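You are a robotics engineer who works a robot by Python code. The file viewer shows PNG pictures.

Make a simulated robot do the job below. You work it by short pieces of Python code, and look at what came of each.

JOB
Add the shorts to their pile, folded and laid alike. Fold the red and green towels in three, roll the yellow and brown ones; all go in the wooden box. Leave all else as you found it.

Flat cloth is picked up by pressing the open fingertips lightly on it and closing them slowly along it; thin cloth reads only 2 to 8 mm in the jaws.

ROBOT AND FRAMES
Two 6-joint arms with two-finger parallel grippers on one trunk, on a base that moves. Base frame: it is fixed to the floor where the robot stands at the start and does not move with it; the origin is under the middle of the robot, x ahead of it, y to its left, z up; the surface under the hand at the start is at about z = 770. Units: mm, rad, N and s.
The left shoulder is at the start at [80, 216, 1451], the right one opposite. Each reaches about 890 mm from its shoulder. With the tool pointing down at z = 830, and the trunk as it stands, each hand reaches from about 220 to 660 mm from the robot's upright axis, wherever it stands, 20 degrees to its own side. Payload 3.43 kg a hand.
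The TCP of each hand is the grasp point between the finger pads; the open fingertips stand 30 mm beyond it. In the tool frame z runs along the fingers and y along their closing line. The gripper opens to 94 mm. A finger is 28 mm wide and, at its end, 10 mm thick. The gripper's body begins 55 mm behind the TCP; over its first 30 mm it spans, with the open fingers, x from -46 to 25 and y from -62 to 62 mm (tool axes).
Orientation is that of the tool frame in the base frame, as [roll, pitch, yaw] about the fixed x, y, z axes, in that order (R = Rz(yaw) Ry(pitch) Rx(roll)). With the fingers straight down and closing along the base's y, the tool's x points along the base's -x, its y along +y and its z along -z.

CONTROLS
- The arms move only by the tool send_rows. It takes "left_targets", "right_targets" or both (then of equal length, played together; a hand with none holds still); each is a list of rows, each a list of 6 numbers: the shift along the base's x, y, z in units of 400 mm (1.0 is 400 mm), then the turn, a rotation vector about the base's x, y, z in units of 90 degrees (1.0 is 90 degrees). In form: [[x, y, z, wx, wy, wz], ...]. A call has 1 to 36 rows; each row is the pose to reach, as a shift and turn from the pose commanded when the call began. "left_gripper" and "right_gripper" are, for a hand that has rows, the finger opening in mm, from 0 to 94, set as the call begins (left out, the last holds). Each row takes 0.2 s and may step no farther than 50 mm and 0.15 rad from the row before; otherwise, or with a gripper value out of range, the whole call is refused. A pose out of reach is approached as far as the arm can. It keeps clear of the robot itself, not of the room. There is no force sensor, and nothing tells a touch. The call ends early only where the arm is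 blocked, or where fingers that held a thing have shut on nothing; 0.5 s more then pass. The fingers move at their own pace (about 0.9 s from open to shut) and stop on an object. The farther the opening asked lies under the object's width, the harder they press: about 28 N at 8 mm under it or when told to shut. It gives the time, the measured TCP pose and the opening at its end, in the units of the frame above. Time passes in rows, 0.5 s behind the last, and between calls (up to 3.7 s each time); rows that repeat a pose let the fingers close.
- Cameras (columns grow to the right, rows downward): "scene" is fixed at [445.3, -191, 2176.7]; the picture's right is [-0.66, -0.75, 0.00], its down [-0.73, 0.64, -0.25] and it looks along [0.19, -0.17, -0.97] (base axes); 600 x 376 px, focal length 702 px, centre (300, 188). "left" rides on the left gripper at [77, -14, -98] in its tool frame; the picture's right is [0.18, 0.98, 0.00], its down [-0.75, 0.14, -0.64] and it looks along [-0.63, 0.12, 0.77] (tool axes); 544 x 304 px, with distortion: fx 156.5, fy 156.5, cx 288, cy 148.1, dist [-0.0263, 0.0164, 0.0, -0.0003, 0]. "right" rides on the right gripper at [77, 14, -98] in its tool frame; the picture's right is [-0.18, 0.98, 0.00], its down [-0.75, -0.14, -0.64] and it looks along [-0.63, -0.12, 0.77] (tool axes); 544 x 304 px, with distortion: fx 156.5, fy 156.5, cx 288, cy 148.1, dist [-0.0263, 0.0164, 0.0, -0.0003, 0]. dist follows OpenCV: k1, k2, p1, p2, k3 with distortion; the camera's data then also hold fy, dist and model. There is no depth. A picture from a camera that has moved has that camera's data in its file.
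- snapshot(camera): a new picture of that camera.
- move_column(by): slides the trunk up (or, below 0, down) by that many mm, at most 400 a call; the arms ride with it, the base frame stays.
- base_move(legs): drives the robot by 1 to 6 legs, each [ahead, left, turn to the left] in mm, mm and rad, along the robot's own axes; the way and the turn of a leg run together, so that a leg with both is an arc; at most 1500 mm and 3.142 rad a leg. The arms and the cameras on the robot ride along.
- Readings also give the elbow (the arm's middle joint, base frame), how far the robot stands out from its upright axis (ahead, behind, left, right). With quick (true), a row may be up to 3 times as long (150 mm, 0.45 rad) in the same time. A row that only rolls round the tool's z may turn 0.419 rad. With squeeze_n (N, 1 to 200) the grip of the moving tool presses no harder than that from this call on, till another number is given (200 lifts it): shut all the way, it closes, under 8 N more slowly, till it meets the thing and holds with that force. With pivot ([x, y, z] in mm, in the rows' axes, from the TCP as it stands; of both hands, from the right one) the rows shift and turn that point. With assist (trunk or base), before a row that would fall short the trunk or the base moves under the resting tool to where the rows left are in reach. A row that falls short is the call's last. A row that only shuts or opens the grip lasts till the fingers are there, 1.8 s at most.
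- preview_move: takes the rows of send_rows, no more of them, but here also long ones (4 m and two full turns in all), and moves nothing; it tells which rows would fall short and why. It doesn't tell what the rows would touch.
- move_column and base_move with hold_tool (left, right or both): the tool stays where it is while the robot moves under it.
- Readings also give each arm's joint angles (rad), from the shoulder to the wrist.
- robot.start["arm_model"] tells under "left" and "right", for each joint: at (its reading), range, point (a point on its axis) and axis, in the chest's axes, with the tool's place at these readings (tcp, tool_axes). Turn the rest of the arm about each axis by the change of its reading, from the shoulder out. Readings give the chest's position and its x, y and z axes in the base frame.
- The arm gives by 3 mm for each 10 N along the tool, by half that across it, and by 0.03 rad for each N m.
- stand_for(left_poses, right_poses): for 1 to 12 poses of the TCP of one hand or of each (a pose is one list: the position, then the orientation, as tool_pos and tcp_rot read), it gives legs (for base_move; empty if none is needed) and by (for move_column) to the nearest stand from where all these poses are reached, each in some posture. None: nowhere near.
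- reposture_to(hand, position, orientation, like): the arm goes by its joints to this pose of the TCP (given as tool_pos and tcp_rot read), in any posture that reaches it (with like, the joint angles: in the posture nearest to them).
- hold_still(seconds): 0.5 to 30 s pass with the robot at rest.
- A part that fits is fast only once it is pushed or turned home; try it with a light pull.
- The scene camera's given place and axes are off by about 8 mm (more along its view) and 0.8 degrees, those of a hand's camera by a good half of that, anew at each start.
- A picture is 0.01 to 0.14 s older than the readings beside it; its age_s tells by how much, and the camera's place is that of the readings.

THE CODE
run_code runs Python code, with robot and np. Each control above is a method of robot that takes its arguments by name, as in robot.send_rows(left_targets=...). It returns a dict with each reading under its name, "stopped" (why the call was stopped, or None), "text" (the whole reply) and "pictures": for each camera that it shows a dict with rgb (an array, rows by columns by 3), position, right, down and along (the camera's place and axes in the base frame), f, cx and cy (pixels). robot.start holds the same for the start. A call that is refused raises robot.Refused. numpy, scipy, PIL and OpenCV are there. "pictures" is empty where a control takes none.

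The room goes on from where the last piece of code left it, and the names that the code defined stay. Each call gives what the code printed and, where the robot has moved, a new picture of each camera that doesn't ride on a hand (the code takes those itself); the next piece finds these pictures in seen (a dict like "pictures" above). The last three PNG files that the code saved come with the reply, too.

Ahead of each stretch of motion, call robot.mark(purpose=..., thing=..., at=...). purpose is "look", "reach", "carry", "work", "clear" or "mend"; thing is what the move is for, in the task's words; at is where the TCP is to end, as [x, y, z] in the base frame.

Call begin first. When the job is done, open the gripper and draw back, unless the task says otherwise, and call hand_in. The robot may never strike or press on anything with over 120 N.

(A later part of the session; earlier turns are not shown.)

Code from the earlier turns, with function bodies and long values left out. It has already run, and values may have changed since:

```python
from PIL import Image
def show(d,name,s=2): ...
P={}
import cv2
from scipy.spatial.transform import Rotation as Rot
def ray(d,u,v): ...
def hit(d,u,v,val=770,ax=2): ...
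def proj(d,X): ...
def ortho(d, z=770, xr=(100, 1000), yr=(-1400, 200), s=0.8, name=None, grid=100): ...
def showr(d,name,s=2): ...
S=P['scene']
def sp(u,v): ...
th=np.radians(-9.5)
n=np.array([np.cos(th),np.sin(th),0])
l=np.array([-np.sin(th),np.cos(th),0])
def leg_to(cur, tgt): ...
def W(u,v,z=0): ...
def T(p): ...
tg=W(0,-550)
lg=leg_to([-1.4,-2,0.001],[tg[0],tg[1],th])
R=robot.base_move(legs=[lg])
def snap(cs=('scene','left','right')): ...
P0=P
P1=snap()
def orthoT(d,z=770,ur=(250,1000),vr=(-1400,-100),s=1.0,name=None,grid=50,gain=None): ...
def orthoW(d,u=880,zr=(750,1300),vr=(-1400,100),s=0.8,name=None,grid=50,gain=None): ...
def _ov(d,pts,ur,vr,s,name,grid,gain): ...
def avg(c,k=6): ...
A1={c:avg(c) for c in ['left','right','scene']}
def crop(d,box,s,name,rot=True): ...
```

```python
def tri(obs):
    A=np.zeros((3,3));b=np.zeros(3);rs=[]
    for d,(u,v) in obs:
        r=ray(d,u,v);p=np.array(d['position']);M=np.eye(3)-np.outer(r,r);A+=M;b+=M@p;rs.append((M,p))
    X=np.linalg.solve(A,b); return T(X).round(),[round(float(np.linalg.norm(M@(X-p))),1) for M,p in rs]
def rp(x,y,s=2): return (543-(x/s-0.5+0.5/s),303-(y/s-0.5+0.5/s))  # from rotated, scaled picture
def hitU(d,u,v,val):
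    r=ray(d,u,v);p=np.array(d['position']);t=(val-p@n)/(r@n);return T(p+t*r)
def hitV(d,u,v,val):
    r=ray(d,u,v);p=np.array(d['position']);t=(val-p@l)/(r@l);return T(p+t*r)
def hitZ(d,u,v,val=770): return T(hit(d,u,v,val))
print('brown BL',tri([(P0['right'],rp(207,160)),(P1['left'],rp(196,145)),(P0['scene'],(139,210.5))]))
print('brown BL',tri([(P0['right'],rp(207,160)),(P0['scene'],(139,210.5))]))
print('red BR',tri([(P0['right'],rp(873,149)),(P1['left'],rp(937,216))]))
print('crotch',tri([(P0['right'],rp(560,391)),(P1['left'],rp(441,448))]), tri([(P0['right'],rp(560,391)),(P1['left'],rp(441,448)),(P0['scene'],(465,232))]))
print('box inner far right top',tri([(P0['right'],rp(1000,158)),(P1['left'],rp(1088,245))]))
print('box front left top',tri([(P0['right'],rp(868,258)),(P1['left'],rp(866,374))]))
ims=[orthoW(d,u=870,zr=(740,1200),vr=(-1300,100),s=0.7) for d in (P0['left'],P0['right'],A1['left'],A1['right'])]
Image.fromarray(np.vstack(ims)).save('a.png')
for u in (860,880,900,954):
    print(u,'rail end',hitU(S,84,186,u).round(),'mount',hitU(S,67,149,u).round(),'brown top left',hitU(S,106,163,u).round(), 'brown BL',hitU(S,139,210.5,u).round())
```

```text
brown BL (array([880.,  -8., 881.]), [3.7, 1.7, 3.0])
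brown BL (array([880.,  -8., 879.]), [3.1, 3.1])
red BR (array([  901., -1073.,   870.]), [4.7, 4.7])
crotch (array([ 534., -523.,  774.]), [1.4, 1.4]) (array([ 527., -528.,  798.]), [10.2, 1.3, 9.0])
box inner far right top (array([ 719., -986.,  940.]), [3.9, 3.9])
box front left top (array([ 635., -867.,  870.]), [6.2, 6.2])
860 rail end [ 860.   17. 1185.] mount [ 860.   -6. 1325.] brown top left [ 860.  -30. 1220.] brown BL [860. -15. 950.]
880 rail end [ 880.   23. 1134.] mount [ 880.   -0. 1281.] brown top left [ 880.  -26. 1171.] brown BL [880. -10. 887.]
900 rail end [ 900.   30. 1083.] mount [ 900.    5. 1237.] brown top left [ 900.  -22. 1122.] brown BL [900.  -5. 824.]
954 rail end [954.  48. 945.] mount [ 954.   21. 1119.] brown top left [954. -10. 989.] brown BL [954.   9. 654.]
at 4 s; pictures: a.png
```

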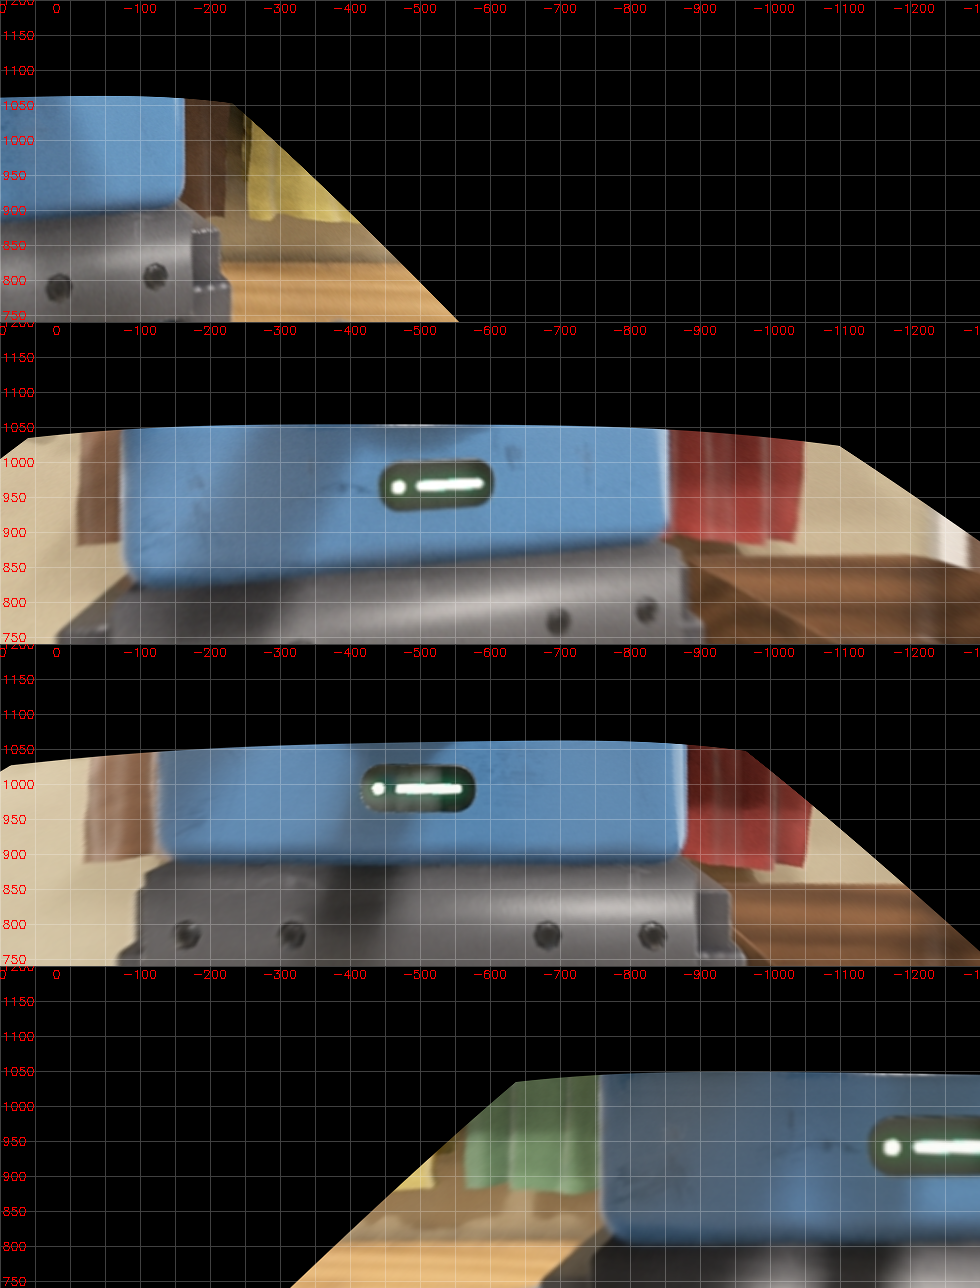

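```python
from scipy.optimize import least_squares
AM=robot.start['arm_model']
JI=[0,1,3,4,5,6]
def fk(side,q):
    m=AM[side]; Rm=np.eye(3); t=np.zeros(3); pts={}
    for k,j in enumerate(JI):
        p=np.array(m['point'][j]); a=np.array(m['axis'][j]); a=a/np.linalg.norm(a)
        pts[j]=Rm@p+t
        K=np.array([[0,-a[2],a[1]],[a[2],0,-a[0]],[-a[1],a[0],0]]); d=q[k]-m['at'][j]
        Rj=np.eye(3)+np.sin(d)*K+(1-np.cos(d))*K@K
        t=Rm@(p-Rj@p)+t; Rm=Rm@Rj
    return Rm@np.array(m['tcp'])+t, Rm@np.array(m['tool_axes']).T, pts
def ik(side,p,Rt,q0):
    m=AM[side]; lo=np.array([m['range'][j][0] for j in JI]); hi=np.array([m['range'][j][1] for j in JI])
    def f(q):
        a,b,_=fk(side,q); return np.r_[(a-p)/100,Rot.from_matrix(b@Rt.T).as_rotvec()*2]
    r=least_squares(f,np.clip(q0,lo+1e-3,hi-1e-3),bounds=(lo,hi),max_nfev=60)
    return r.x,np.linalg.norm(r.fun)*100,np.min(np.minimum(r.x-lo,hi-r.x))
Rz=lambda a:Rot.from_euler('z',a,degrees=True).as_matrix()
Ry=lambda a:Rot.from_euler('y',a,degrees=True).as_matrix()
Rx=lambda a:Rot.from_euler('x',a,degrees=True).as_matrix()
RD=np.diag([-1.,1,-1])
RTB=Rz(np.degrees(th))  # table->base
def ori(fwd=0,left=0,yaw=0,spin=0):
    # table frame. spin about own axis first (ccw from above), tilt fwd, tilt left, then yaw
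    return Rz(yaw)@Rx(left)@Ry(-fwd)@Rz(spin)@RD
def solve(side,pT,RT,stand,q0):
    # stand=(u,v,heading deg in table frame,S)
    Rb=Rz(stand[2]); o=np.array([stand[0],stand[1],stand[3]])
    q,e,mg=ik(side,Rb.T@(np.array(pT,float)-o),Rb.T@RT,q0)
    _,_,pts=fk(side,q)
    return q,e,mg,{k:Rb@v+o for k,v in pts.items()}
def segd(a,b,c,d):
    s=np.linspace(0,1,15)[:,None]; A=a+(b-a)*s; B=c+(d-c)*s
    return np.min(np.linalg.norm(A[:,None]-B[None],axis=2))
def caps(pts,p,RT):
    p=np.array(p,float); z=RT[:,2]
    return [(pts[1],pts[3],55),(pts[3],pts[5],45),(pts[5],p-z*100,42),(p-z*75+RT[:,1]*35,p-z*75-RT[:,1]*35,38),(p-z*100+RT[:,0]*75,p-z*100,25),(p-z*50,p+z*20,25)]
def armgap(c1,c2): return min(segd(a,b,c,d)-r-s for a,b,r in c1 for c,d,s in c2)
def shelfgap(c):
    g=1e9
    for a,b,r in c:
        A=a+(b-a)*np.linspace(0,1,15)[:,None]
        du=np.maximum(675-A[:,0],0); dz=np.maximum(np.maximum(1165-A[:,2],A[:,2]-1260),0); dv=np.maximum(A[:,1]+120,0)
        g=min(g,np.min(np.sqrt(du**2+dz**2+dv**2))-r)
    return g
def jq(R,side): return np.array(R[side+'_joint angles'])[JI]
qL=jq(R,'left');qR=jq(R,'right')
def test(stand,Lp,Lo,Rp,Ro,q=None):
    a=solve('left',Lp,Lo,stand,qL if q is None else q[0]);b=solve('right',Rp,Ro,stand,qR if q is None else q[1])
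    cl=caps(a[3],Lp,Lo);cr=caps(b[3],Rp,Ro)
    print(stand,'L',a[0].round(2),'e%.0f m%.2f'%a[1:3],'elb',a[3][3].round(),'| R',b[0].round(2),'e%.0f m%.2f'%b[1:3],'elb',b[3][3].round(),'gap %.0f shelf %.0f %.0f'%(armgap(cl,cr),shelfgap(cl),shelfgap(cr)))
    return a[0],b[0]
for st in [(60,-330,0,1300),(80,-300,0,1330),(100,-300,0,1380),(100,-250,0,1380),(100,-350,0,1380),(100,-400,15,1380),(80,-450,20,1330)]:
    for tl in (0,30):
        test(st,(790,-350,800),ori(fwd=40),(375,-235,800),ori(left=tl))
for st in [(100,-700,0,1380),(100,-640,0,1350),(80,-700,0,1330)]:
    test(st,(790,-700,820),ori(fwd=45),(375,-815,820),ori(left=40))
```

```text
(60, -330, 0, 1300) L [-0.43  0.71  0.69 -0.39 -0.78  0.62] e0 m0.66 elb [ 379. -223. 1048.] | R [-0.92  0.11  1.77  0.   -1.88  0.92] e0 m0.13 elb [ 186. -485.  944.] gap -55 shelf 158 295
(60, -330, 0, 1300) L [-0.43  0.71  0.69 -0.39 -0.78  0.62] e0 m0.66 elb [ 379. -223. 1048.] | R [-0.72 -0.11  1.93  0.39 -1.46  0.75] e0 m0.55 elb [ 138. -547.  936.] gap 30 shelf 158 309
(80, -300, 0, 1330) L [-0.49  0.75  0.5  -0.5  -0.68  0.79] e0 m0.47 elb [ 402. -213. 1091.] | R [-0.92 -0.    1.81  0.   -1.8   0.92] e0 m0.20 elb [ 182. -487.  968.] gap -8 shelf 147 295
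(80, -300, 0, 1330) L [-0.49  0.75  0.5  -0.5  -0.68  0.79] e0 m0.47 elb [ 402. -213. 1091.] | R [-0.69 -0.21  1.93  0.4  -1.38  0.68] e0 m0.63 elb [ 129. -541.  968.] gap 61 shelf 147 309
(100, -300, 0, 1380) L [-0.5   0.81  0.22 -0.7  -0.49  1.04] e7 m0.18 elb [ 432. -223. 1157.] | R [-0.96 -0.04  1.69  0.   -1.65  0.96] e0 m0.36 elb [ 193. -497. 1017.] gap 62 shelf 123 295
(100, -300, 0, 1380) L [-0.5   0.81  0.22 -0.7  -0.49  1.04] e7 m0.18 elb [ 432. -223. 1157.] | R [-0.74 -0.25  1.8   0.41 -1.21  0.66] e0 m0.76 elb [ 141. -551. 1020.] gap 98 shelf 123 309
(100, -250, 0, 1380) L [-0.57  0.82  0.22 -0.71 -0.5   1.09] e26 m0.18 elb [ 425. -192. 1161.] | R [-0.87 -0.15  1.8   0.   -1.65  0.87] e0 m0.36 elb [ 169. -479. 1016.] gap 61 shelf 124 295
(100, -250, 0, 1380) L [-0.57  0.82  0.22 -0.71 -0.5   1.09] e26 m0.18 elb [ 425. -192. 1161.] | R [-0.58 -0.33  1.87  0.45 -1.26  0.5 ] e0 m0.70 elb [ 111. -511. 1025.] gap 105 shelf 124 309
(100, -350, 0, 1380) L [-0.42  0.63  0.56 -0.49 -0.59  0.75] e0 m0.52 elb [ 402. -235. 1110.] | R [-1.04  0.08  1.56  0.   -1.63  1.04] e0 m0.37 elb [ 213. -510. 1022.] gap 8 shelf 142 295
(100, -350, 0, 1380) L [-0.42  0.63  0.56 -0.49 -0.59  0.75] e0 m0.52 elb [ 402. -235. 1110.] | R [-0.86 -0.15  1.71  0.36 -1.18  0.79] e0 m0.83 elb [ 169. -579. 1016.] gap 61 shelf 142 309
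(100, -400, 15, 1380) L [-0.58  0.82  0.22 -0.5  -0.38  0.71] e22 m0.18 elb [ 397. -261. 1160.] | R [-0.93  0.07  1.57  0.   -1.64  1.19] e0 m0.37 elb [ 256. -531. 1021.] gap 51 shelf 132 295
(100, -400, 15, 1380) L [-0.58  0.82  0.22 -0.5  -0.38  0.71] e22 m0.18 elb [ 397. -261. 1160.] | R [-0.79 -0.18  1.75  0.28 -1.11  0.99] e0 m0.82 elb [ 218. -613. 1017.] gap 75 shelf 132 309
(80, -450, 20, 1330) L [-0.57  0.9   0.22 -0.32 -0.43  0.46] e15 m0.18 elb [ 381. -287. 1134.] | R [-0.86  0.17  1.6   0.   -1.77  1.21] e0 m0.24 elb [ 263. -533.  979.] gap 34 shelf 142 295
(80, -450, 20, 1330) L [-0.57  0.9   0.22 -0.32 -0.43  0.46] e15 m0.18 elb [ 381. -287. 1134.] | R [-0.75 -0.09  1.82  0.24 -1.26  1.08] e0 m0.75 elb [ 230. -622.  966.] gap 49 shelf 142 309
(100, -700, 0, 1380) L [-0.43  0.54  0.75 -0.53 -0.62  0.76] e0 m0.72 elb [ 377. -576. 1088.] | R [ 0.16 -0.43  1.93  0.69 -1.62 -0.16] e0 m0.39 elb [  65. -897. 1035.] gap 189 shelf 149 309
(100, -640, 0, 1350) L [-0.54  0.62  0.7  -0.59 -0.71  0.87] e0 m0.67 elb [ 388. -548. 1078.] | R [ 0.44 -0.39  2.    0.66 -1.88 -0.32] e0 m0.13 elb [  86. -812. 1001.] gap 198 shelf 150 309
(80, -700, 0, 1330) L [-0.42  0.55  0.9  -0.43 -0.76  0.63] e0 m0.87 elb [ 361. -574. 1040.] | R [ 0.14 -0.39  2.06  0.7  -1.74 -0.04] e0 m0.26 elb [  59. -901.  981.] gap 175 shelf 156 309
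at 4 s; pictures: none, as the robot has not moved
```

```python
from scipy.interpolate import PchipInterpolator
from scipy.spatial.transform import Slerp
def meas(side,r=None):
    r=r or R
    return T(r[side+'_tool_pos']), RTB.T@Rot.from_euler('xyz',r[side+'_tcp_rot']).as_matrix()
CMD={}
def sync(sides=('left','right')):
    for s in sides: CMD[s]=meas(s)
sync()
def stand_now():
    c=T(R['chest position']); ax=np.array(R['chest axes'])[0]
    return (c[0],c[1],np.degrees(np.arctan2(ax[1],ax[0])-th),c[2])
def mkpath(ways,v=40,w=0.13,hold=0,ease=True,start=None):
    # ways: {side:[(p,R),...]} equal lengths -> {side:[(p,R) per row]}
    start=start or CMD
    W_={s:[start[s]]+[(np.array(p,float),r) for p,r in ways[s]] for s in ways}
    m=len(next(iter(W_.values())))
    dur=[]
    for i in range(m-1):
        d=0.05
        for s in W_:
            a,b=W_[s][i],W_[s][i+1]
            d=max(d,np.linalg.norm(b[0]-a[0])/v,Rot.from_matrix(b[1]@a[1].T).magnitude()/w)
        dur.append(d)
    t=np.r_[0,np.cumsum(dur)]; tot=t[-1]
    N=max(1,int(np.ceil(tot+(1.5 if ease and tot>1.5 else 0))))
    while True:
        wt=np.ones(N)
        if ease and N>=4: wt[0]=0.55; wt[-1]=0.35; wt[-2]=0.75
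        ts=np.minimum(np.cumsum(wt)/wt.sum()*tot,tot)
        out={}; ok=True
        for s in W_:
            ps=PchipInterpolator(t,np.array([x[0] for x in W_[s]]))(ts)
            rs=Slerp(t,Rot.from_matrix(np.array([x[1] for x in W_[s]])))(ts).as_matrix()
            out[s]=list(zip(ps,rs)); prev=start[s]
            for p,r in out[s]:
                if np.linalg.norm(p-prev[0])>49 or Rot.from_matrix(r@prev[1].T).magnitude()>0.147: ok=False
                prev=(p,r)
        if ok: break
        N+=1
    for s in out: out[s]+= [out[s][-1]]*hold
    return out
def rows_of(path,s):
    p0,R0=CMD[s]
    return [[float(x) for x in np.r_[RTB@(p-p0)/400,RTB@Rot.from_matrix(r@R0.T).as_rotvec()/(np.pi/2)]] for p,r in path]
def check(path,stand=None,q=None,every=2,verbose=False):
    st=stand or stand_now(); q=dict(q) if q else {s:jq(R,s) for s in('left','right')}
    N=len(next(iter(path.values()))); worst=dict(e=0,m=9,gap=1e9,shelf=1e9,dq=0,low=1e9)
    for i in list(range(0,N-1,every))+[N-1]:
        c={}
        for s in('left','right'):
            p,r=path[s][i] if s in path else CMD[s]
            a=solve(s,p,r,st,q[s]); worst['dq']=max(worst['dq'],np.abs(a[0]-q[s]).max()/every); q[s]=a[0]; c[s]=caps(a[3],p,r)
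            worst['e']=max(worst['e'],a[1]);worst['m']=min(worst['m'],a[2]);worst['shelf']=min(worst['shelf'],shelfgap(c[s]))
            worst['low']=min(worst['low'],a[3][3][2]-55,a[3][5][2]-42,(p+r@np.array([77,0,-98]))[2]-25)
            if verbose: print(i,s[0],a[0].round(2),'e%.0f m%.2f'%a[1:3],a[3][3].round(),end=' ')
        g=armgap(c['left'],c['right']); worst['gap']=min(worst['gap'],g)
        if verbose: print('gap %.0f'%g)
    print('rows',N,{k:round(float(x),2) for k,x in worst.items()},'end q',q['left'].round(2),q['right'].round(2))
    return q
def status():
    for s in('left','right'):
        p,r=meas(s); print(s,'at',p.round(1),'off',(p-CMD[s][0]).round(1),'rot off %.3f'%Rot.from_matrix(r@CMD[s][1].T).magnitude(),'open',R[s+'_opening'],'q',jq(R,s).round(2))
    print('t',R['clock'],'stand',np.round(stand_now(),1),'stopped',R['stopped'])
def play(path,gl=None,gr=None,quiet=False,**kw):
    global R
    N=len(next(iter(path.values())))
    k=int(np.ceil(N/36)); ch=int(np.ceil(N/k))
    for i in range(0,N,ch):
        a=dict(kw)
        for s in path: a[s+'_targets']=rows_of(path[s][i:i+ch],s)
        if i==0:
            if gl is not None: a['left_gripper']=float(gl)
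            if gr is not None: a['right_gripper']=float(gr)
        r=robot.send_rows(**a); R={**R,**r}
        if r['stopped']:
            print('STOPPED',r['text']); sync(list(path)); status(); raise RuntimeError('stopped')
        for s in path: CMD[s]=path[s][min(i+ch,N)-1]
    if not quiet: status()
    return r
def ways(L=None,Rr=None):
    o={}
    if L is not None:o['left']=L
    if Rr is not None:o['right']=Rr
    return o
def go(L=None,Rr=None,gl=None,gr=None,v=40,w=0.13,hold=0,ease=True,quiet=False,**kw):
    return play(mkpath(ways(L,Rr),v,w,hold,ease),gl,gr,quiet,**kw)
def preview(path):
    r=robot.preview_move(**{s+'_targets':rows_of(path[s][:36],s) for s in path}); print(r['text'])
def mark(purpose,thing,p): robot.mark(purpose=purpose,thing=thing,at=[round(float(x),1) for x in W(*p)])
def drive(u,v,h=0,**kw):
    global R
    st=stand_now(); c=W(st[0],st[1]); t=W(u,v)
    r=robot.base_move(legs=[leg_to([c[0],c[1],th+np.radians(st[2])],[t[0],t[1],th+np.radians(h)])],**kw); R={**R,**r}; sync(); status(); return r
def column(S_,**kw):
    global R
    r=robot.move_column(by=float(S_-stand_now()[3]),**kw); R={**R,**r}; sync(); status(); return r
status()
a=orthoT(P0['left'],z=774,ur=(480,880),vr=(-580,-160),s=1.5,grid=50)
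b=orthoT(A1['right'],z=774,ur=(480,880),vr=(-880,-460),s=1.5,grid=50)
Image.fromarray(np.hstack([a,b])).save('a.png')
crop(P0['left'],(400,130,544,304),6,'b.png')
print(hitZ(P0['left'],*rp(872,338),774),hitZ(A1['right'],*rp(246,236),774),hitZ(A1['right'],*rp(218,568),774))
for side,st in [('start',(80,-330,0,1340))]:
    for tl in (15,25,35):
        test(st,(770,-345,802),ori(fwd=42),(375,-235,800),ori(left=tl,spin=-90))
for tl in (40,55):
    test((80,-640,0,1340),(770,-700,815),ori(fwd=45),(375,-815,820),ori(left=tl,spin=-90))
```

```text
left at [ 531.7 -592.3 1000. ] off [0. 0. 0.] rot off 0.000 open 94.1 q [-0.52  0.49  1.38  0.   -1.87  0.51]
right at [  381.8 -1088.9  1000.1] off [0. 0. 0.] rot off 0.000 open 94.1 q [ 0.82  0.27  1.72  0.   -1.98 -0.82]
t 4.2 stand [ 2.1000e+00 -5.5420e+02  1.0000e-01  1.4504e+03] stopped None
[ 822.66454766 -329.84230692  774.        ] [ 815.01985435 -711.43088053  774.        ] [ 349.33270694 -845.39183762  774.        ]
(80, -330, 0, 1340) L [-0.45  0.55  0.83 -0.44 -0.75  0.68] e0 m0.79 elb [ 359. -211. 1051.] | R [-0.87 -0.06  1.81  0.17 -1.55  2.46] e0 m0.45 elb [ 170. -533.  976.] gap -18 shelf 168 298
(80, -330, 0, 1340) L [-0.45  0.55  0.83 -0.44 -0.75  0.68] e0 m0.79 elb [ 359. -211. 1051.] | R [-0.81 -0.13  1.84  0.3  -1.4   2.37] e0 m0.61 elb [ 154. -552.  976.] gap 12 shelf 168 304
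(80, -330, 0, 1340) L [-0.45  0.55  0.83 -0.44 -0.75  0.68] e0 m0.79 elb [ 359. -211. 1051.] | R [-0.73 -0.19  1.84  0.47 -1.26  2.25] e0 m0.72 elb [ 137. -566.  977.] gap 42 shelf 168 314
(80, -640, 0, 1340) L [-0.54  0.61  0.74 -0.57 -0.73  0.85] e0 m0.70 elb [ 365. -546. 1065.] | R [ 0.4  -0.34  2.    0.67 -1.89  1.31] e0 m0.11 elb [  81. -822.  986.] gap 171 shelf 164 309
(80, -640, 0, 1340) L [-0.54  0.61  0.74 -0.57 -0.73  0.85] e0 m0.70 elb [ 365. -546. 1065.] | R [ 0.53 -0.29  1.83  0.88 -1.99  1.22] e0 m0.02 elb [ 103. -822.  982.] gap 198 shelf 164 331
at 4 s; pictures: a.png, b.png
```

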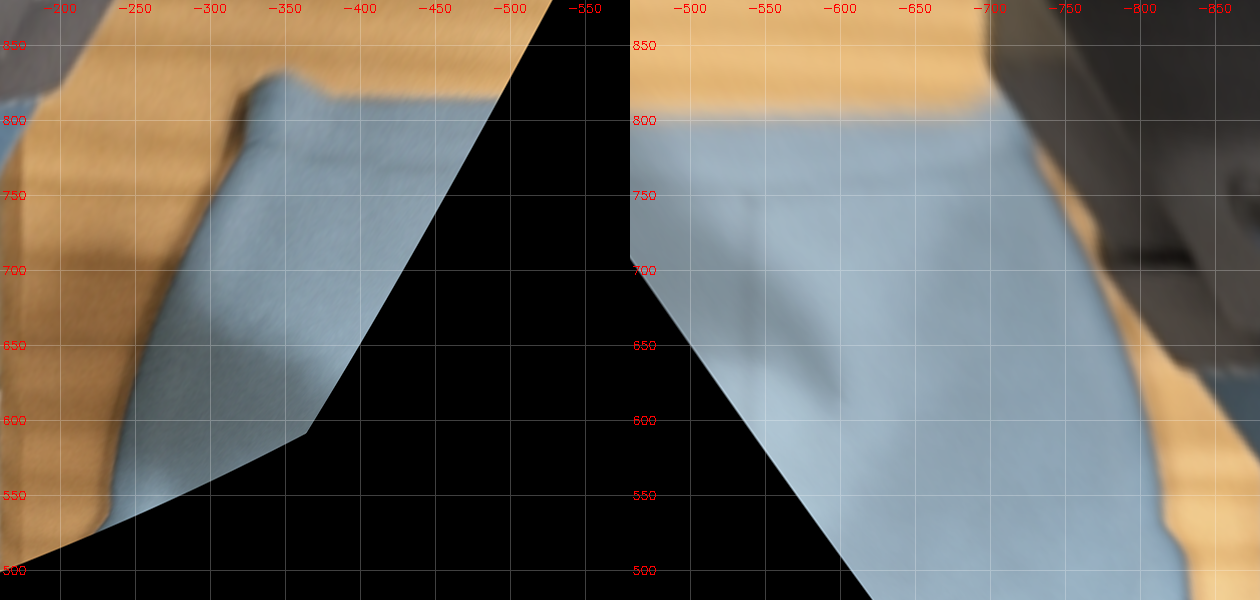

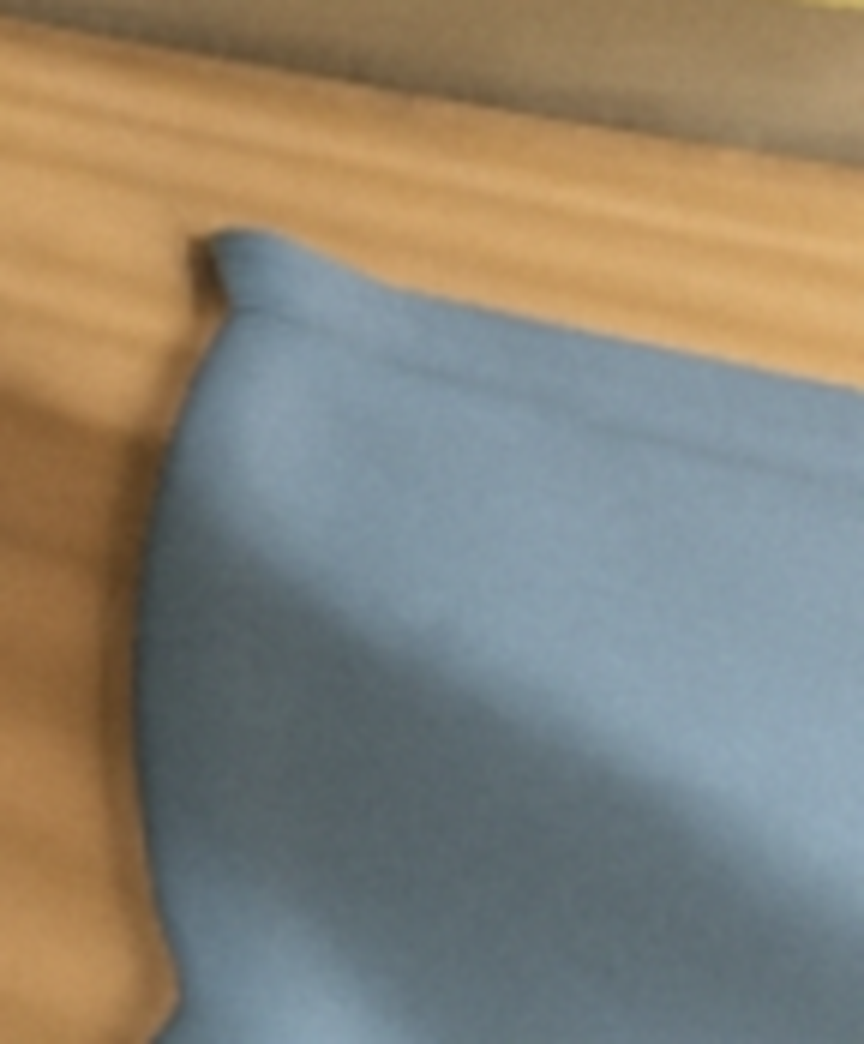

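```python
np.set_printoptions(suppress=True,linewidth=160)
for st in [(90,-330,0,1370),(100,-330,0,1380),(90,-300,0,1360),(90,-360,10,1360),(100,-380,10,1380)]:
    for tf in (0,20,35):
        test(st,(775,-340,802),ori(fwd=42),(380,-225,800),ori(fwd=tf))
print()
for st in [(90,-640,0,1370),(90,-680,0,1370)]:
  for tl,tf in ((30,0),(45,0),(45,20)):
    test(st,(775,-705,815),ori(fwd=45),(380,-825,820),ori(left=tl,fwd=tf))
```

```text
(90, -330, 0, 1370) L [-0.45  0.58  0.68 -0.51 -0.64  0.76] e0 m0.65 elb [ 376. -214. 1087.] | R [-0.99  0.07  1.59  0.   -1.67  0.99] e0 m0.34 elb [ 205. -492. 1012.] gap -19 shelf 160 291
(90, -330, 0, 1370) L [-0.45  0.58  0.68 -0.51 -0.64  0.76] e0 m0.65 elb [ 376. -214. 1087.] | R [-1.16 -0.02  1.66 -0.32 -1.5   1.16] e0 m0.51 elb [ 182. -518. 1007.] gap 15 shelf 160 359
(90, -330, 0, 1370) L [-0.45  0.58  0.68 -0.51 -0.64  0.76] e0 m0.65 elb [ 376. -214. 1087.] | R [-1.29 -0.06  1.62 -0.59 -1.41  1.34] e0 m0.58 elb [ 174. -530. 1006.] gap 64 shelf 160 409
(100, -330, 0, 1380) L [-0.46  0.55  0.69 -0.52 -0.63  0.79] e0 m0.66 elb [ 379. -212. 1091.] | R [-1.01  0.06  1.58  0.   -1.64  1.01] e0 m0.37 elb [ 211. -496. 1021.] gap -14 shelf 159 291
(100, -330, 0, 1380) L [-0.46  0.55  0.69 -0.52 -0.63  0.79] e0 m0.66 elb [ 379. -212. 1091.] | R [-1.19 -0.03  1.64 -0.32 -1.48  1.19] e0 m0.53 elb [ 190. -520. 1017.] gap 21 shelf 159 359
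(100, -330, 0, 1380) L [-0.46  0.55  0.69 -0.52 -0.63  0.79] e0 m0.66 elb [ 379. -212. 1091.] | R [-1.32 -0.06  1.6  -0.6  -1.4   1.38] e0 m0.55 elb [ 184. -531. 1016.] gap 70 shelf 159 409
(90, -300, 0, 1360) L [-0.5   0.63  0.62 -0.55 -0.66  0.84] e0 m0.59 elb [ 384. -201. 1089.] | R [-0.94  0.01  1.7   0.   -1.71  0.94] e0 m0.30 elb [ 193. -484.  998.] gap -14 shelf 158 291
(90, -300, 0, 1360) L [-0.5   0.63  0.62 -0.55 -0.66  0.84] e0 m0.59 elb [ 384. -201. 1089.] | R [-1.12 -0.09  1.77 -0.31 -1.52  1.11] e0 m0.48 elb [ 171. -513.  996.] gap 24 shelf 158 359
(90, -300, 0, 1360) L [-0.5   0.63  0.62 -0.55 -0.66  0.84] e0 m0.59 elb [ 384. -201. 1089.] | R [-1.26 -0.14  1.74 -0.59 -1.42  1.3 ] e0 m0.59 elb [ 166. -528.  996.] gap 73 shelf 158 409
(90, -360, 10, 1360) L [-0.56  0.75  0.4  -0.54 -0.51  0.78] e0 m0.36 elb [ 384. -237. 1120.] | R [-0.92  0.05  1.65  0.   -1.7   1.09] e0 m0.31 elb [ 232. -508. 1000.] gap 13 shelf 152 291
(90, -360, 10, 1360) L [-0.56  0.75  0.4  -0.54 -0.51  0.78] e0 m0.36 elb [ 384. -237. 1120.] | R [-1.09 -0.02  1.69 -0.33 -1.57  1.25] e0 m0.44 elb [ 215. -530.  997.] gap 48 shelf 152 359
(90, -360, 10, 1360) L [-0.56  0.75  0.4  -0.54 -0.51  0.78] e0 m0.36 elb [ 384. -237. 1120.] | R [-1.23 -0.05  1.65 -0.6  -1.5   1.42] e0 m0.51 elb [ 209. -539.  996.] gap 95 shelf 152 409
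(100, -380, 10, 1380) L [-0.53  0.7   0.42 -0.53 -0.48  0.76] e0 m0.39 elb [ 385. -245. 1126.] | R [-0.96  0.09  1.54  0.   -1.63  1.14] e0 m0.38 elb [ 246. -514. 1023.] gap 19 shelf 150 291
(100, -380, 10, 1380) L [-0.53  0.7   0.42 -0.53 -0.48  0.76] e0 m0.39 elb [ 385. -245. 1126.] | R [-1.14  0.03  1.58 -0.34 -1.51  1.32] e0 m0.49 elb [ 228. -533. 1019.] gap 54 shelf 150 359
(100, -380, 10, 1380) L [-0.53  0.7   0.42 -0.53 -0.48  0.76] e0 m0.39 elb [ 385. -245. 1126.] | R [-1.27  0.01  1.52 -0.61 -1.46  1.49] e0 m0.55 elb [ 221. -538. 1018.] gap 99 shelf 150 401

(90, -640, 0, 1370) L [-0.55  0.69  0.49 -0.71 -0.6   1.03] e0 m0.46 elb [ 391. -559. 1114.] | R [ 0.33 -0.37  1.99  0.5  -1.78 -0.26] e0 m0.23 elb [  78. -824. 1019.] gap 185 shelf 152 294
(90, -640, 0, 1370) L [-0.55  0.69  0.49 -0.71 -0.6   1.03] e0 m0.46 elb [ 391. -559. 1114.] | R [ 0.5  -0.31  1.85  0.71 -1.89 -0.39] e0 m0.12 elb [ 103. -819. 1014.] gap 201 shelf 152 311
(90, -640, 0, 1370) L [-0.55  0.69  0.49 -0.71 -0.6   1.03] e0 m0.46 elb [ 391. -559. 1114.] | R [ 0.65 -0.48  1.93  0.83 -1.62 -0.53] e0 m0.39 elb [  62. -774. 1032.] gap 216 shelf 152 376
(90, -680, 0, 1370) L [-0.48  0.56  0.73 -0.57 -0.65  0.83] e0 m0.69 elb [ 369. -568. 1083.] | R [ 0.15 -0.4   2.01  0.52 -1.68 -0.11] e0 m0.33 elb [  65. -880. 1022.] gap 173 shelf 160 294
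(90, -680, 0, 1370) L [-0.48  0.56  0.73 -0.57 -0.65  0.83] e0 m0.69 elb [ 369. -568. 1083.] | R [ 0.34 -0.36  1.88  0.75 -1.77 -0.28] e0 m0.23 elb [  83. -865. 1018.] gap 190 shelf 160 311
(90, -680, 0, 1370) L [-0.48  0.56  0.73 -0.57 -0.65  0.83] e0 m0.69 elb [ 369. -568. 1083.] | R [ 0.44 -0.54  1.96  0.85 -1.44 -0.42] e0 m0.56 elb [  31. -830. 1040.] gap 204 shelf 160 376
at 4 s; pictures: none, as the robot has not moved
```

```python
def preview_at(st,L=None,Rr=None,full=False):
    cur=stand_now(); Ra=Rz(cur[2])@Rz(st[2]).T
    f=lambda p,r:(Ra@(np.array(p,float)-np.array([st[0],st[1],st[3]]))+np.array([cur[0],cur[1],cur[3]]),Ra@r)
    w=ways(L,Rr); a={s+'_targets':rows_of([f(*x) for x in w[s]],s) for s in w}
    r=robot.preview_move(**a); print(r['text']); return r
st=(90,-325,0,1365)
r=preview_at(st,L=[((740,-345,900),ori(fwd=30)),((775,-340,850),ori(fwd=42)),((775,-340,802),ori(fwd=42)),((775,-375,860),ori(fwd=42))],
              Rr=[((420,-500,900),ori(fwd=15)),((380,-225,850),ori(fwd=30)),((380,-225,802),ori(fwd=30)),((380,-375,960),ori(fwd=30))])
st=(90,-650,0,1365)
r=preview_at(st,L=[((775,-700,860),ori(fwd=42)),((775,-710,815),ori(fwd=45))],
              Rr=[((380,-700,960),ori(fwd=30)),((380,-825,820),ori(fwd=20,left=45))])
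```

```text
right hand would fall short: row 2, 3, 4 (row 2: the arm would meet the robot's body; short by 72.0 mm and 0.052 rad; another posture of the arm reaches the last pose; with assist the robot looks for a place from which the rows are in reach)
right hand would fall short: row 2 (row 2: the arm would meet the robot's body; short by 47.0 mm and 0.209 rad; the last pose is in reach with the trunk moved by -650.0 mm; with assist the robot looks for a place from which the rows are in reach)
at 4 s; pictures: scene
```

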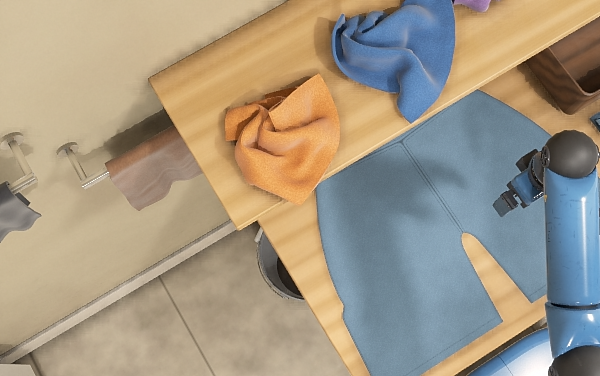

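```python
import re,time
def pv(st,L=None,Rr=None):
    cur=stand_now(); Ra=Rz(cur[2])@Rz(st[2]).T
    f=lambda p,r:(Ra@(np.array(p,float)-np.array([st[0],st[1],st[3]]))+np.array([cur[0],cur[1],cur[3]]),Ra@r)
    w=ways(L,Rr); a={s+'_targets':rows_of([f(*x) for x in w[s]],s) for s in w}
    return robot.preview_move(**a)['text']
t0=time.time()
st=(0,0,0,1365)
for tf in (0,25):
  for g in (150,50,-100,-250):
    pts=[(np.array([f,g,802.]),ori(fwd=tf)) for f in range(460,180,-15)]
    tx=pv(st,Rr=[((480,-250,850),ori(fwd=tf))]+pts)
    m=re.search(r'\(row (\d+): ([^;]*)',tx)
    if m:
        i=int(m.group(1))-2; a=solve('right',*pts[max(i,0)],st,qR)
        print(tf,g,'first bad f',pts[max(i,0)][0][0],m.group(2),'q',a[0].round(2),'elb',a[3][3].round(),'wr',a[3][5].round())
    else: print(tf,g,tx[:100])
print(time.time()-t0)
```

```text
0 150 first bad f 460.0 the arm would meet the other arm q [-0.77  0.53  0.96  0.   -1.49  0.77] elb [ 234.  -67. 1070.] wr [ 460.  150. 1007.]
0 50 first bad f 460.0 the arm would meet the other arm q [-0.61  0.31  1.3   0.   -1.61  0.61] elb [ 199. -132. 1031.] wr [ 460.   50. 1007.]
0 -100 first bad f 460.0 the arm would meet the other arm q [-0.29  0.11  1.57  0.   -1.68  0.3 ] elb [ 154. -193. 1009.] wr [ 460. -100. 1007.]
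0 -250 first bad f 205.0 the arm would meet the robot's body q [ 0.27 -0.64  2.18 -0.   -1.54 -0.27] elb [-100. -166. 1052.] wr [ 205. -250. 1007.]
25 150 first bad f 460.0 the arm would meet the other arm q [-0.89  0.33  1.21 -0.35 -1.27  0.95] elb [ 175.  -97. 1034.] wr [373. 150. 988.]
25 50 first bad f 460.0 the arm would meet the other arm q [-0.74  0.11  1.51 -0.3  -1.3   0.77] elb [ 137. -164. 1009.] wr [373.  50. 988.]
25 -100 first bad f 220.0 the arm would meet the robot's body q [-1.14 -0.64  2.12 -0.41 -1.31  1.21] elb [   2. -384. 1052.] wr [ 133. -100.  988.]
25 -250 first bad f 280.0 the arm would meet the robot's body q [ 0.29 -0.66  2.13  0.14 -1.05 -0.34] elb [-105. -159. 1057.] wr [ 193. -250.  988.]
2.8250536918640137
at 4 s; pictures: scene
```

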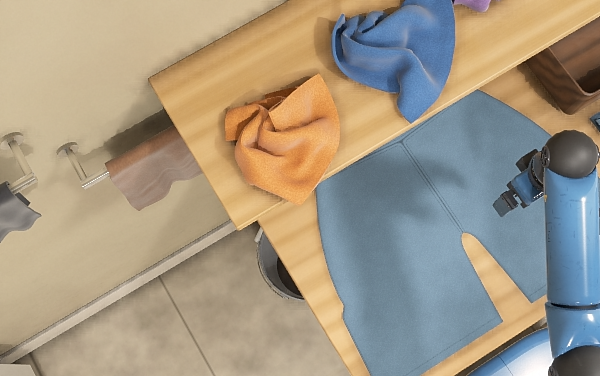

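```python
def probe(st,tf,g,tl=0,z=802):
    pts=[(np.array([f,g,z]),ori(fwd=tf,left=tl)) for f in range(420,180,-10)]
    Lw=[((560,400,950),ori(fwd=30))]*(len(pts)+1)
    tx=pv(st,L=Lw,Rr=[((480,-250,850),ori(fwd=tf))]+pts)
    m=re.search(r'right hand would fall short.*?\(row (\d+): ([^;]*)',tx)
    if m:
        i=int(m.group(1))-2; a=solve('right',*pts[max(i,0)],st,qR)
        print(tf,tl,g,'first bad f',pts[max(i,0)][0][0],m.group(2),'q',a[0].round(2),'elb',a[3][3].round(),'wr',a[3][5].round())
    else: print(tf,tl,g,tx[:100])
for S_ in (1365,1200):
  print('S',S_)
  for tf in (0,25):
    for g in (150,100,50,0,-100,-180):
      probe((0,0,0,S_),tf,g)
```

```text
S 1365
0 0 150 first bad f 310 the arm would meet the robot's body q [-1.01  0.21  1.44  0.   -1.65  1.01] elb [ 140. -120. 1019.] wr [ 310.  150. 1007.]
0 0 100 first bad f 280 the arm would meet the robot's body q [-1.01  0.05  1.65  0.   -1.69  1.01] elb [ 109. -170. 1005.] wr [ 280.  100. 1007.]
0 0 50 first bad f 220 the arm would meet the robot's body q [-1.08 -0.16  1.86  0.   -1.7   1.09] elb [  71. -233. 1001.] wr [ 220.   50. 1007.]
0 0 0 first bad f 190 the arm would meet the robot's body q [-1.1  -0.32  2.    0.   -1.68  1.1 ] elb [  45. -285. 1009.] wr [ 190.    0. 1007.]
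0 0 -100 first bad f 190 the arm would meet the robot's body q [-0.81 -0.55  2.14  0.   -1.59  0.81] elb [ -30. -330. 1037.] wr [ 190. -100. 1007.]
0 0 -180 every row is in reach
25 0 150 first bad f 400 the arm would meet the robot's body q [-1.    0.22  1.37 -0.37 -1.36  1.04] elb [ 142. -118. 1020.] wr [313. 150. 988.]
25 0 100 first bad f 360 the arm would meet the robot's body q [-1.02  0.04  1.6  -0.37 -1.41  1.04] elb [ 106. -172. 1005.] wr [273. 100. 988.]
25 0 50 first bad f 310 the arm would meet the robot's body q [-1.08 -0.15  1.79 -0.38 -1.44  1.09] elb [  71. -231. 1001.] wr [223.  50. 988.]
25 0 0 first bad f 270 the arm would meet the robot's body q [-1.12 -0.32  1.94 -0.39 -1.43  1.14] elb [  45. -287. 1010.] wr [183.   0. 988.]
25 0 -100 first bad f 230 the arm would meet the robot's body q [-1.07 -0.62  2.12 -0.4  -1.29  1.14] elb [  -8. -375. 1050.] wr [ 143. -100.  988.]
25 0 -180 every row is in reach
S 1200
0 0 150 first bad f 420 joint 5 at its end (1 is at the shoulder) q [-0.82  0.47  1.57  0.   -2.01  0.82] elb [213. -72. 893.] wr [ 418.  148. 1002.]
0 0 100 first bad f 420 joint 5 at its end (1 is at the shoulder) q [-0.75  0.35  1.73  0.   -2.01  0.75] elb [ 196. -107.  872.] wr [413.  93. 995.]
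0 0 50 first bad f 420 joint 5 at its end (1 is at the shoulder) q [-0.66  0.25  1.87  0.   -2.01  0.66] elb [ 178. -139.  858.] wr [407.  40. 991.]
0 0 0 first bad f 420 joint 5 at its end (1 is at the shoulder) q [-0.56  0.16  1.98  0.   -2.01  0.56] elb [ 158. -166.  848.] wr [401. -12. 988.]
0 0 -100 first bad f 420 joint 5 at its end (1 is at the shoulder) q [-0.33  0.02  2.14  0.   -2.01  0.33] elb [ 123. -201.  839.] wr [ 393. -109.  985.]
0 0 -180 first bad f 420 joint 5 at its end (1 is at the shoulder) q [-0.1  -0.03  2.19  0.   -2.01  0.1 ] elb [ 107. -213.  837.] wr [ 389. -183.  984.]
25 0 150 first bad f 400 the arm would meet the robot's body q [-1.    0.29  1.8  -0.38 -1.82  0.86] elb [155. -98. 864.] wr [313. 150. 988.]
25 0 100 first bad f 360 the arm would meet the robot's body q [-1.02  0.13  2.02 -0.39 -1.88  0.85] elb [ 124. -144.  846.] wr [273. 100. 988.]
25 0 50 first bad f 310 the arm would meet the robot's body q [-1.08 -0.05  2.23 -0.41 -1.93  0.88] elb [  89. -198.  837.] wr [223.  50. 988.]
25 0 0 first bad f 270 the arm would meet the robot's body q [-1.12 -0.22  2.39 -0.42 -1.94  0.92] elb [  61. -255.  839.] wr [183.   0. 988.]
25 0 -100 first bad f 270 joint 3 at its end (1 is at the shoulder) q [-0.85 -0.49  2.57 -0.34 -1.77  0.73] elb [ -11. -318.  863.] wr [185. -96. 985.]
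25 0 -180 first bad f 320 joint 3 at its end (1 is at the shoulder) q [-0.23 -0.48  2.57 -0.1  -1.66  0.2 ] elb [ -51. -246.  862.] wr [ 236. -179.  986.]
at 4 s; pictures: scene
```

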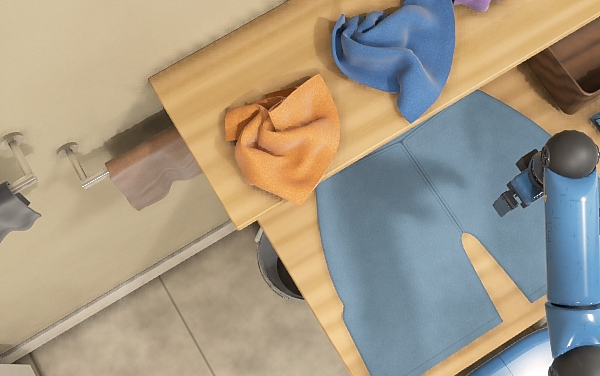

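```python
res=[]
for st in [(u,v,h,S_) for u in (70,100) for v in (-280,-320,-360) for h in (0,10,20) for S_ in (1330,1370)]:
    Lp=(775,-340,802);Lo=ori(fwd=42)
    a=solve('left',Lp,Lo,st,qL)
    if a[1]>0.5 or a[0][2]<0.35: continue
    for yw,tf in ((0,0),(0,15),(30,25),(45,25),(45,35)):
        Rp=(378,-228,800);Ro=ori(fwd=tf,yaw=yw); b=solve('right',Rp,Ro,st,qR)
        if b[1]>0.5 or b[0][0]<-0.95: continue
        res.append((round(armgap(caps(a[3],Lp,Lo),caps(b[3],Rp,Ro))),st,yw,tf,a[0][2].round(2),b[0].round(2)))
res.sort(key=lambda x:-x[0])
for x in res[:14]: print(x)
print([x for x in res if x[2]==0][:4])
```

```text
(86, (70, -280, 0, 1330), 45, 35, np.float64(0.54), array([-0.9 , -0.34,  2.  , -0.08, -1.06,  0.14]))
(51, (70, -280, 0, 1330), 45, 25, np.float64(0.54), array([-0.89, -0.25,  1.99, -0.05, -1.3 ,  0.11]))
(34, (70, -360, 10, 1330), 45, 25, np.float64(0.45), array([-0.94, -0.16,  1.9 , -0.14, -1.33,  0.34]))
(13, (100, -360, 10, 1370), 0, 0, np.float64(0.44), array([-0.94,  0.03,  1.64,  0.  , -1.67,  1.12]))
(11, (100, -280, 0, 1370), 0, 0, np.float64(0.5), array([-0.93, -0.07,  1.75,  0.  , -1.68,  0.93]))
(-9, (70, -360, 10, 1330), 0, 0, np.float64(0.45), array([-0.87,  0.08,  1.72,  0.  , -1.79,  1.04]))
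(-16, (70, -280, 0, 1330), 0, 0, np.float64(0.54), array([-0.86, -0.01,  1.81,  0.  , -1.8 ,  0.86]))
(-30, (100, -320, 10, 1330), 0, 0, np.float64(0.63), array([-0.89, -0.06,  1.87,  0.  , -1.81,  1.06]))
(-39, (100, -280, 0, 1330), 0, 0, np.float64(0.82), array([-0.93, -0.06,  1.87,  0.  , -1.81,  0.93]))
(-46, (70, -320, 0, 1330), 0, 0, np.float64(0.75), array([-0.93,  0.08,  1.71,  0.  , -1.79,  0.93]))
(-52, (100, -360, 10, 1330), 0, 0, np.float64(0.79), array([-0.94,  0.04,  1.76,  0.  , -1.8 ,  1.12]))
[(13, (100, -360, 10, 1370), 0, 0, np.float64(0.44), array([-0.94,  0.03,  1.64,  0.  , -1.67,  1.12])), (11, (100, -280, 0, 1370), 0, 0, np.float64(0.5), array([-0.93, -0.07,  1.75,  0.  , -1.68,  0.93])), (-9, (70, -360, 10, 1330), 0, 0, np.float64(0.45), array([-0.87,  0.08,  1.72,  0.  , -1.79,  1.04])), (-16, (70, -280, 0, 1330), 0, 0, np.float64(0.54), array([-0.86, -0.01,  1.81,  0.  , -1.8 ,  0.86]))]
at 4 s; pictures: none, as the robot has not moved
```

```python
for st in [(75,-290,0,1335),(75,-270,0,1325)]:
  for yw,tf in ((0,0),(15,10),(25,15),(30,22),(40,25)):
    Ro=ori(fwd=tf,yaw=yw)
    print(st,yw,tf,pv(st,L=[((740,-345,900),ori(fwd=30)),((775,-340,850),ori(fwd=42)),((775,-340,802),ori(fwd=42)),((772,-360,865),ori(fwd=42))],
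              Rr=[((420,-500,900),ori(fwd=15)),((378,-228,850),Ro),((378,-228,798),Ro),((382,-360,930),ori(fwd=10))])[:170])
    test(st,(775,-340,802),ori(fwd=42),(378,-228,798),Ro)
for st in [(75,-620,0,1335),(75,-600,0,1325)]:
  for Ro in (ori(left=15,yaw=-15),ori(left=25,yaw=-15),ori(left=35,yaw=-15)):
    print(st,pv(st,L=[((772,-690,865),ori(fwd=42)),((775,-708,815),ori(fwd=47))],Rr=[((382,-690,930),ori(fwd=10)),((378,-822,815),Ro)])[:200])
    test(st,(775,-708,815),ori(fwd=47),(378,-822,815),Ro)
```

```text
(75, -290, 0, 1335) 0 0 left hand would fall short: row 3 (row 3: the arm would meet the other arm; short by 36.0 mm and 0.0 rad; another posture of the arm reaches the last pose; with assist th
(75, -290, 0, 1335) L [-0.5   0.68  0.62 -0.52 -0.7   0.8 ] e0 m0.59 elb [ 379. -197. 1076.] | R [-0.89  0.    1.78  0.   -1.78  0.89] e0 m0.23 elb [ 179. -476.  973.] gap -22 shelf 162 293
(75, -290, 0, 1335) 15 10 left hand would fall short: row 4 (row 4: the arm would meet the other arm; short by 59.0 mm and 0.0 rad; another posture of the arm reaches the last pose; with assist th
(75, -290, 0, 1335) L [-0.5   0.68  0.62 -0.52 -0.7   0.8 ] e0 m0.59 elb [ 379. -197. 1076.] | R [-0.96 -0.08  1.85 -0.11 -1.64  0.68] e0 m0.36 elb [ 160. -498.  971.] gap -8 shelf 162 325
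(75, -290, 0, 1335) 25 15 left hand would fall short: row 4 (row 4: the arm would meet the other arm; short by 53.0 mm and 0.0 rad; another posture of the arm reaches the last pose; with assist th
(75, -290, 0, 1335) L [-0.5   0.68  0.62 -0.52 -0.7   0.8 ] e0 m0.59 elb [ 379. -197. 1076.] | R [-0.97 -0.13  1.89 -0.13 -1.54  0.52] e0 m0.47 elb [ 150. -513.  971.] gap 7 shelf 162 339
(75, -290, 0, 1335) 30 22 right hand would fall short: row 2, 4 (row 2: the arm would meet the other arm; short by 15.0 mm and 0.035 rad; the last pose is in reach with the trunk moved by 50.0 mm;
(75, -290, 0, 1335) L [-0.5   0.68  0.62 -0.52 -0.7   0.8 ] e0 m0.59 elb [ 379. -197. 1076.] | R [-0.99 -0.19  1.93 -0.17 -1.39  0.47] e0 m0.62 elb [ 137. -533.  972.] gap 30 shelf 162 359
(75, -290, 0, 1335) 40 25 right hand would fall short: row 4 (row 4: joint 5 at its end (1 is at the shoulder); short by 10.0 mm and 0.035 rad; the last pose is in reach with the trunk moved by 50
(75, -290, 0, 1335) L [-0.5   0.68  0.62 -0.52 -0.7   0.8 ] e0 m0.59 elb [ 379. -197. 1076.] | R [-0.96 -0.23  1.95 -0.11 -1.3   0.26] e0 m0.61 elb [ 127. -545.  974.] gap 43 shelf 162 361
(75, -270, 0, 1325) 0 0 left hand would fall short: row 3 (row 3: the arm would meet the other arm; short by 35.0 mm and 0.0 rad; another posture of the arm reaches the last pose; with assist th
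(75, -270, 0, 1325) L [-0.53  0.72  0.58 -0.55 -0.71  0.85] e0 m0.55 elb [ 383. -189. 1076.] | R [-0.86 -0.04  1.85  0.   -1.82  0.86] e0 m0.19 elb [ 170. -468.  962.] gap -19 shelf 161 293
(75, -270, 0, 1325) 15 10 left hand would fall short: row 4 (row 4: the arm would meet the other arm; short by 64.0 mm and 0.0 rad; another posture of the arm reaches the last pose; with assist th
(75, -270, 0, 1325) L [-0.53  0.72  0.58 -0.55 -0.71  0.85] e0 m0.55 elb [ 383. -189. 1076.] | R [-0.92 -0.12  1.93 -0.11 -1.67  0.64] e0 m0.34 elb [ 152. -490.  961.] gap -2 shelf 161 325
(75, -270, 0, 1325) 25 15 right hand would fall short: row 2, 3, 4 (row 2: the arm would meet the other arm; short by 26.0 mm and 0.035 rad; the last pose is in reach with the trunk moved by 50.0 
(75, -270, 0, 1325) L [-0.53  0.72  0.58 -0.55 -0.71  0.85] e0 m0.55 elb [ 383. -189. 1076.] | R [-0.93 -0.17  1.96 -0.12 -1.56  0.48] e0 m0.44 elb [ 140. -505.  962.] gap 14 shelf 161 339
(75, -270, 0, 1325) 30 22 right hand would fall short: row 4 (row 4: joint 5 at its end (1 is at the shoulder); short by 18.0 mm and 0.052 rad; the last pose is in reach with the trunk moved by 50
(75, -270, 0, 1325) L [-0.53  0.72  0.58 -0.55 -0.71  0.85] e0 m0.55 elb [ 383. -189. 1076.] | R [-0.95 -0.24  2.   -0.16 -1.41  0.42] e0 m0.57 elb [ 126. -526.  964.] gap 37 shelf 161 359
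(75, -270, 0, 1325) 40 25 right hand would fall short: row 4 (row 4: joint 5 at its end (1 is at the shoulder); short by 16.0 mm and 0.07 rad; the last pose is in reach with the trunk moved by 50.
(75, -270, 0, 1325) L [-0.53  0.72  0.58 -0.55 -0.71  0.85] e0 m0.55 elb [ 383. -189. 1076.] | R [-0.91 -0.28  2.02 -0.09 -1.31  0.22] e0 m0.55 elb [ 116. -536.  967.] gap 50 shelf 161 361
(75, -620, 0, 1335) right hand would fall short: row 1 (row 1: joint 5 at its end (1 is at the shoulder); short by 437.0 mm and 0.157 rad; another posture of the arm reaches the last pose; with assist the robot looks for
(75, -620, 0, 1335) L [-0.57  0.74  0.51 -0.72 -0.64  1.03] e0 m0.47 elb [ 382. -551. 1092.] | R [ 0.18 -0.4   2.17  0.26 -1.74  0.13] e0 m0.27 elb [  51. -817.  987.] gap 163 shelf 163 301
(75, -620, 0, 1335) right hand would fall short: row 1 (row 1: joint 5 at its end (1 is at the shoulder); short by 437.0 mm and 0.157 rad; another posture of the arm reaches the last pose; with assist the robot looks for
(75, -620, 0, 1335) L [-0.57  0.74  0.51 -0.72 -0.64  1.03] e0 m0.47 elb [ 382. -551. 1092.] | R [ 0.34 -0.4   2.13  0.44 -1.75  0.  ] e0 m0.26 elb [  54. -800.  987.] gap 174 shelf 163 314
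(75, -620, 0, 1335) right hand would fall short: row 1, 2 (row 1: joint 5 at its end (1 is at the shoulder); short by 437.0 mm and 0.157 rad; no clear posture reaches the last pose from here; it does with the base 0.0 mm
(75, -620, 0, 1335) L [-0.57  0.74  0.51 -0.72 -0.64  1.03] e0 m0.47 elb [ 382. -551. 1092.] | R [ 0.48 -0.39  2.07  0.61 -1.78 -0.12] e0 m0.22 elb [  64. -788.  986.] gap 186 shelf 163 330
(75, -600, 0, 1325) right hand would fall short: row 1 (row 1: joint 5 at its end (1 is at the shoulder); short by 421.0 mm and 0.157 rad; another posture of the arm reaches the last pose; with assist the robot looks for
(75, -600, 0, 1325) L [-0.6   0.8   0.42 -0.77 -0.64  1.1 ] e0 m0.38 elb [ 390. -546. 1099.] | R [ 0.27 -0.38  2.19  0.27 -1.8   0.06] e0 m0.21 elb [  58. -789.  975.] gap 167 shelf 160 301
(75, -600, 0, 1325) right hand would fall short: row 1 (row 1: joint 5 at its end (1 is at the shoulder); short by 421.0 mm and 0.157 rad; another posture of the arm reaches the last pose; with assist the robot looks for
(75, -600, 0, 1325) L [-0.6   0.8   0.42 -0.77 -0.64  1.1 ] e0 m0.38 elb [ 390. -546. 1099.] | R [ 0.42 -0.38  2.14  0.44 -1.82 -0.06] e0 m0.19 elb [  65. -775.  974.] gap 177 shelf 160 314
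(75, -600, 0, 1325) right hand would fall short: row 1, 2 (row 1: joint 5 at its end (1 is at the shoulder); short by 421.0 mm and 0.157 rad; no clear posture reaches the last pose from here; it does with the base -71.0 
(75, -600, 0, 1325) L [-0.6   0.8   0.42 -0.77 -0.64  1.1 ] e0 m0.38 elb [ 390. -546. 1099.] | R [ 0.56 -0.36  2.08  0.61 -1.86 -0.16] e0 m0.15 elb [  76. -767.  973.] gap 189 shelf 160 330
at 4 s; pictures: scene
```

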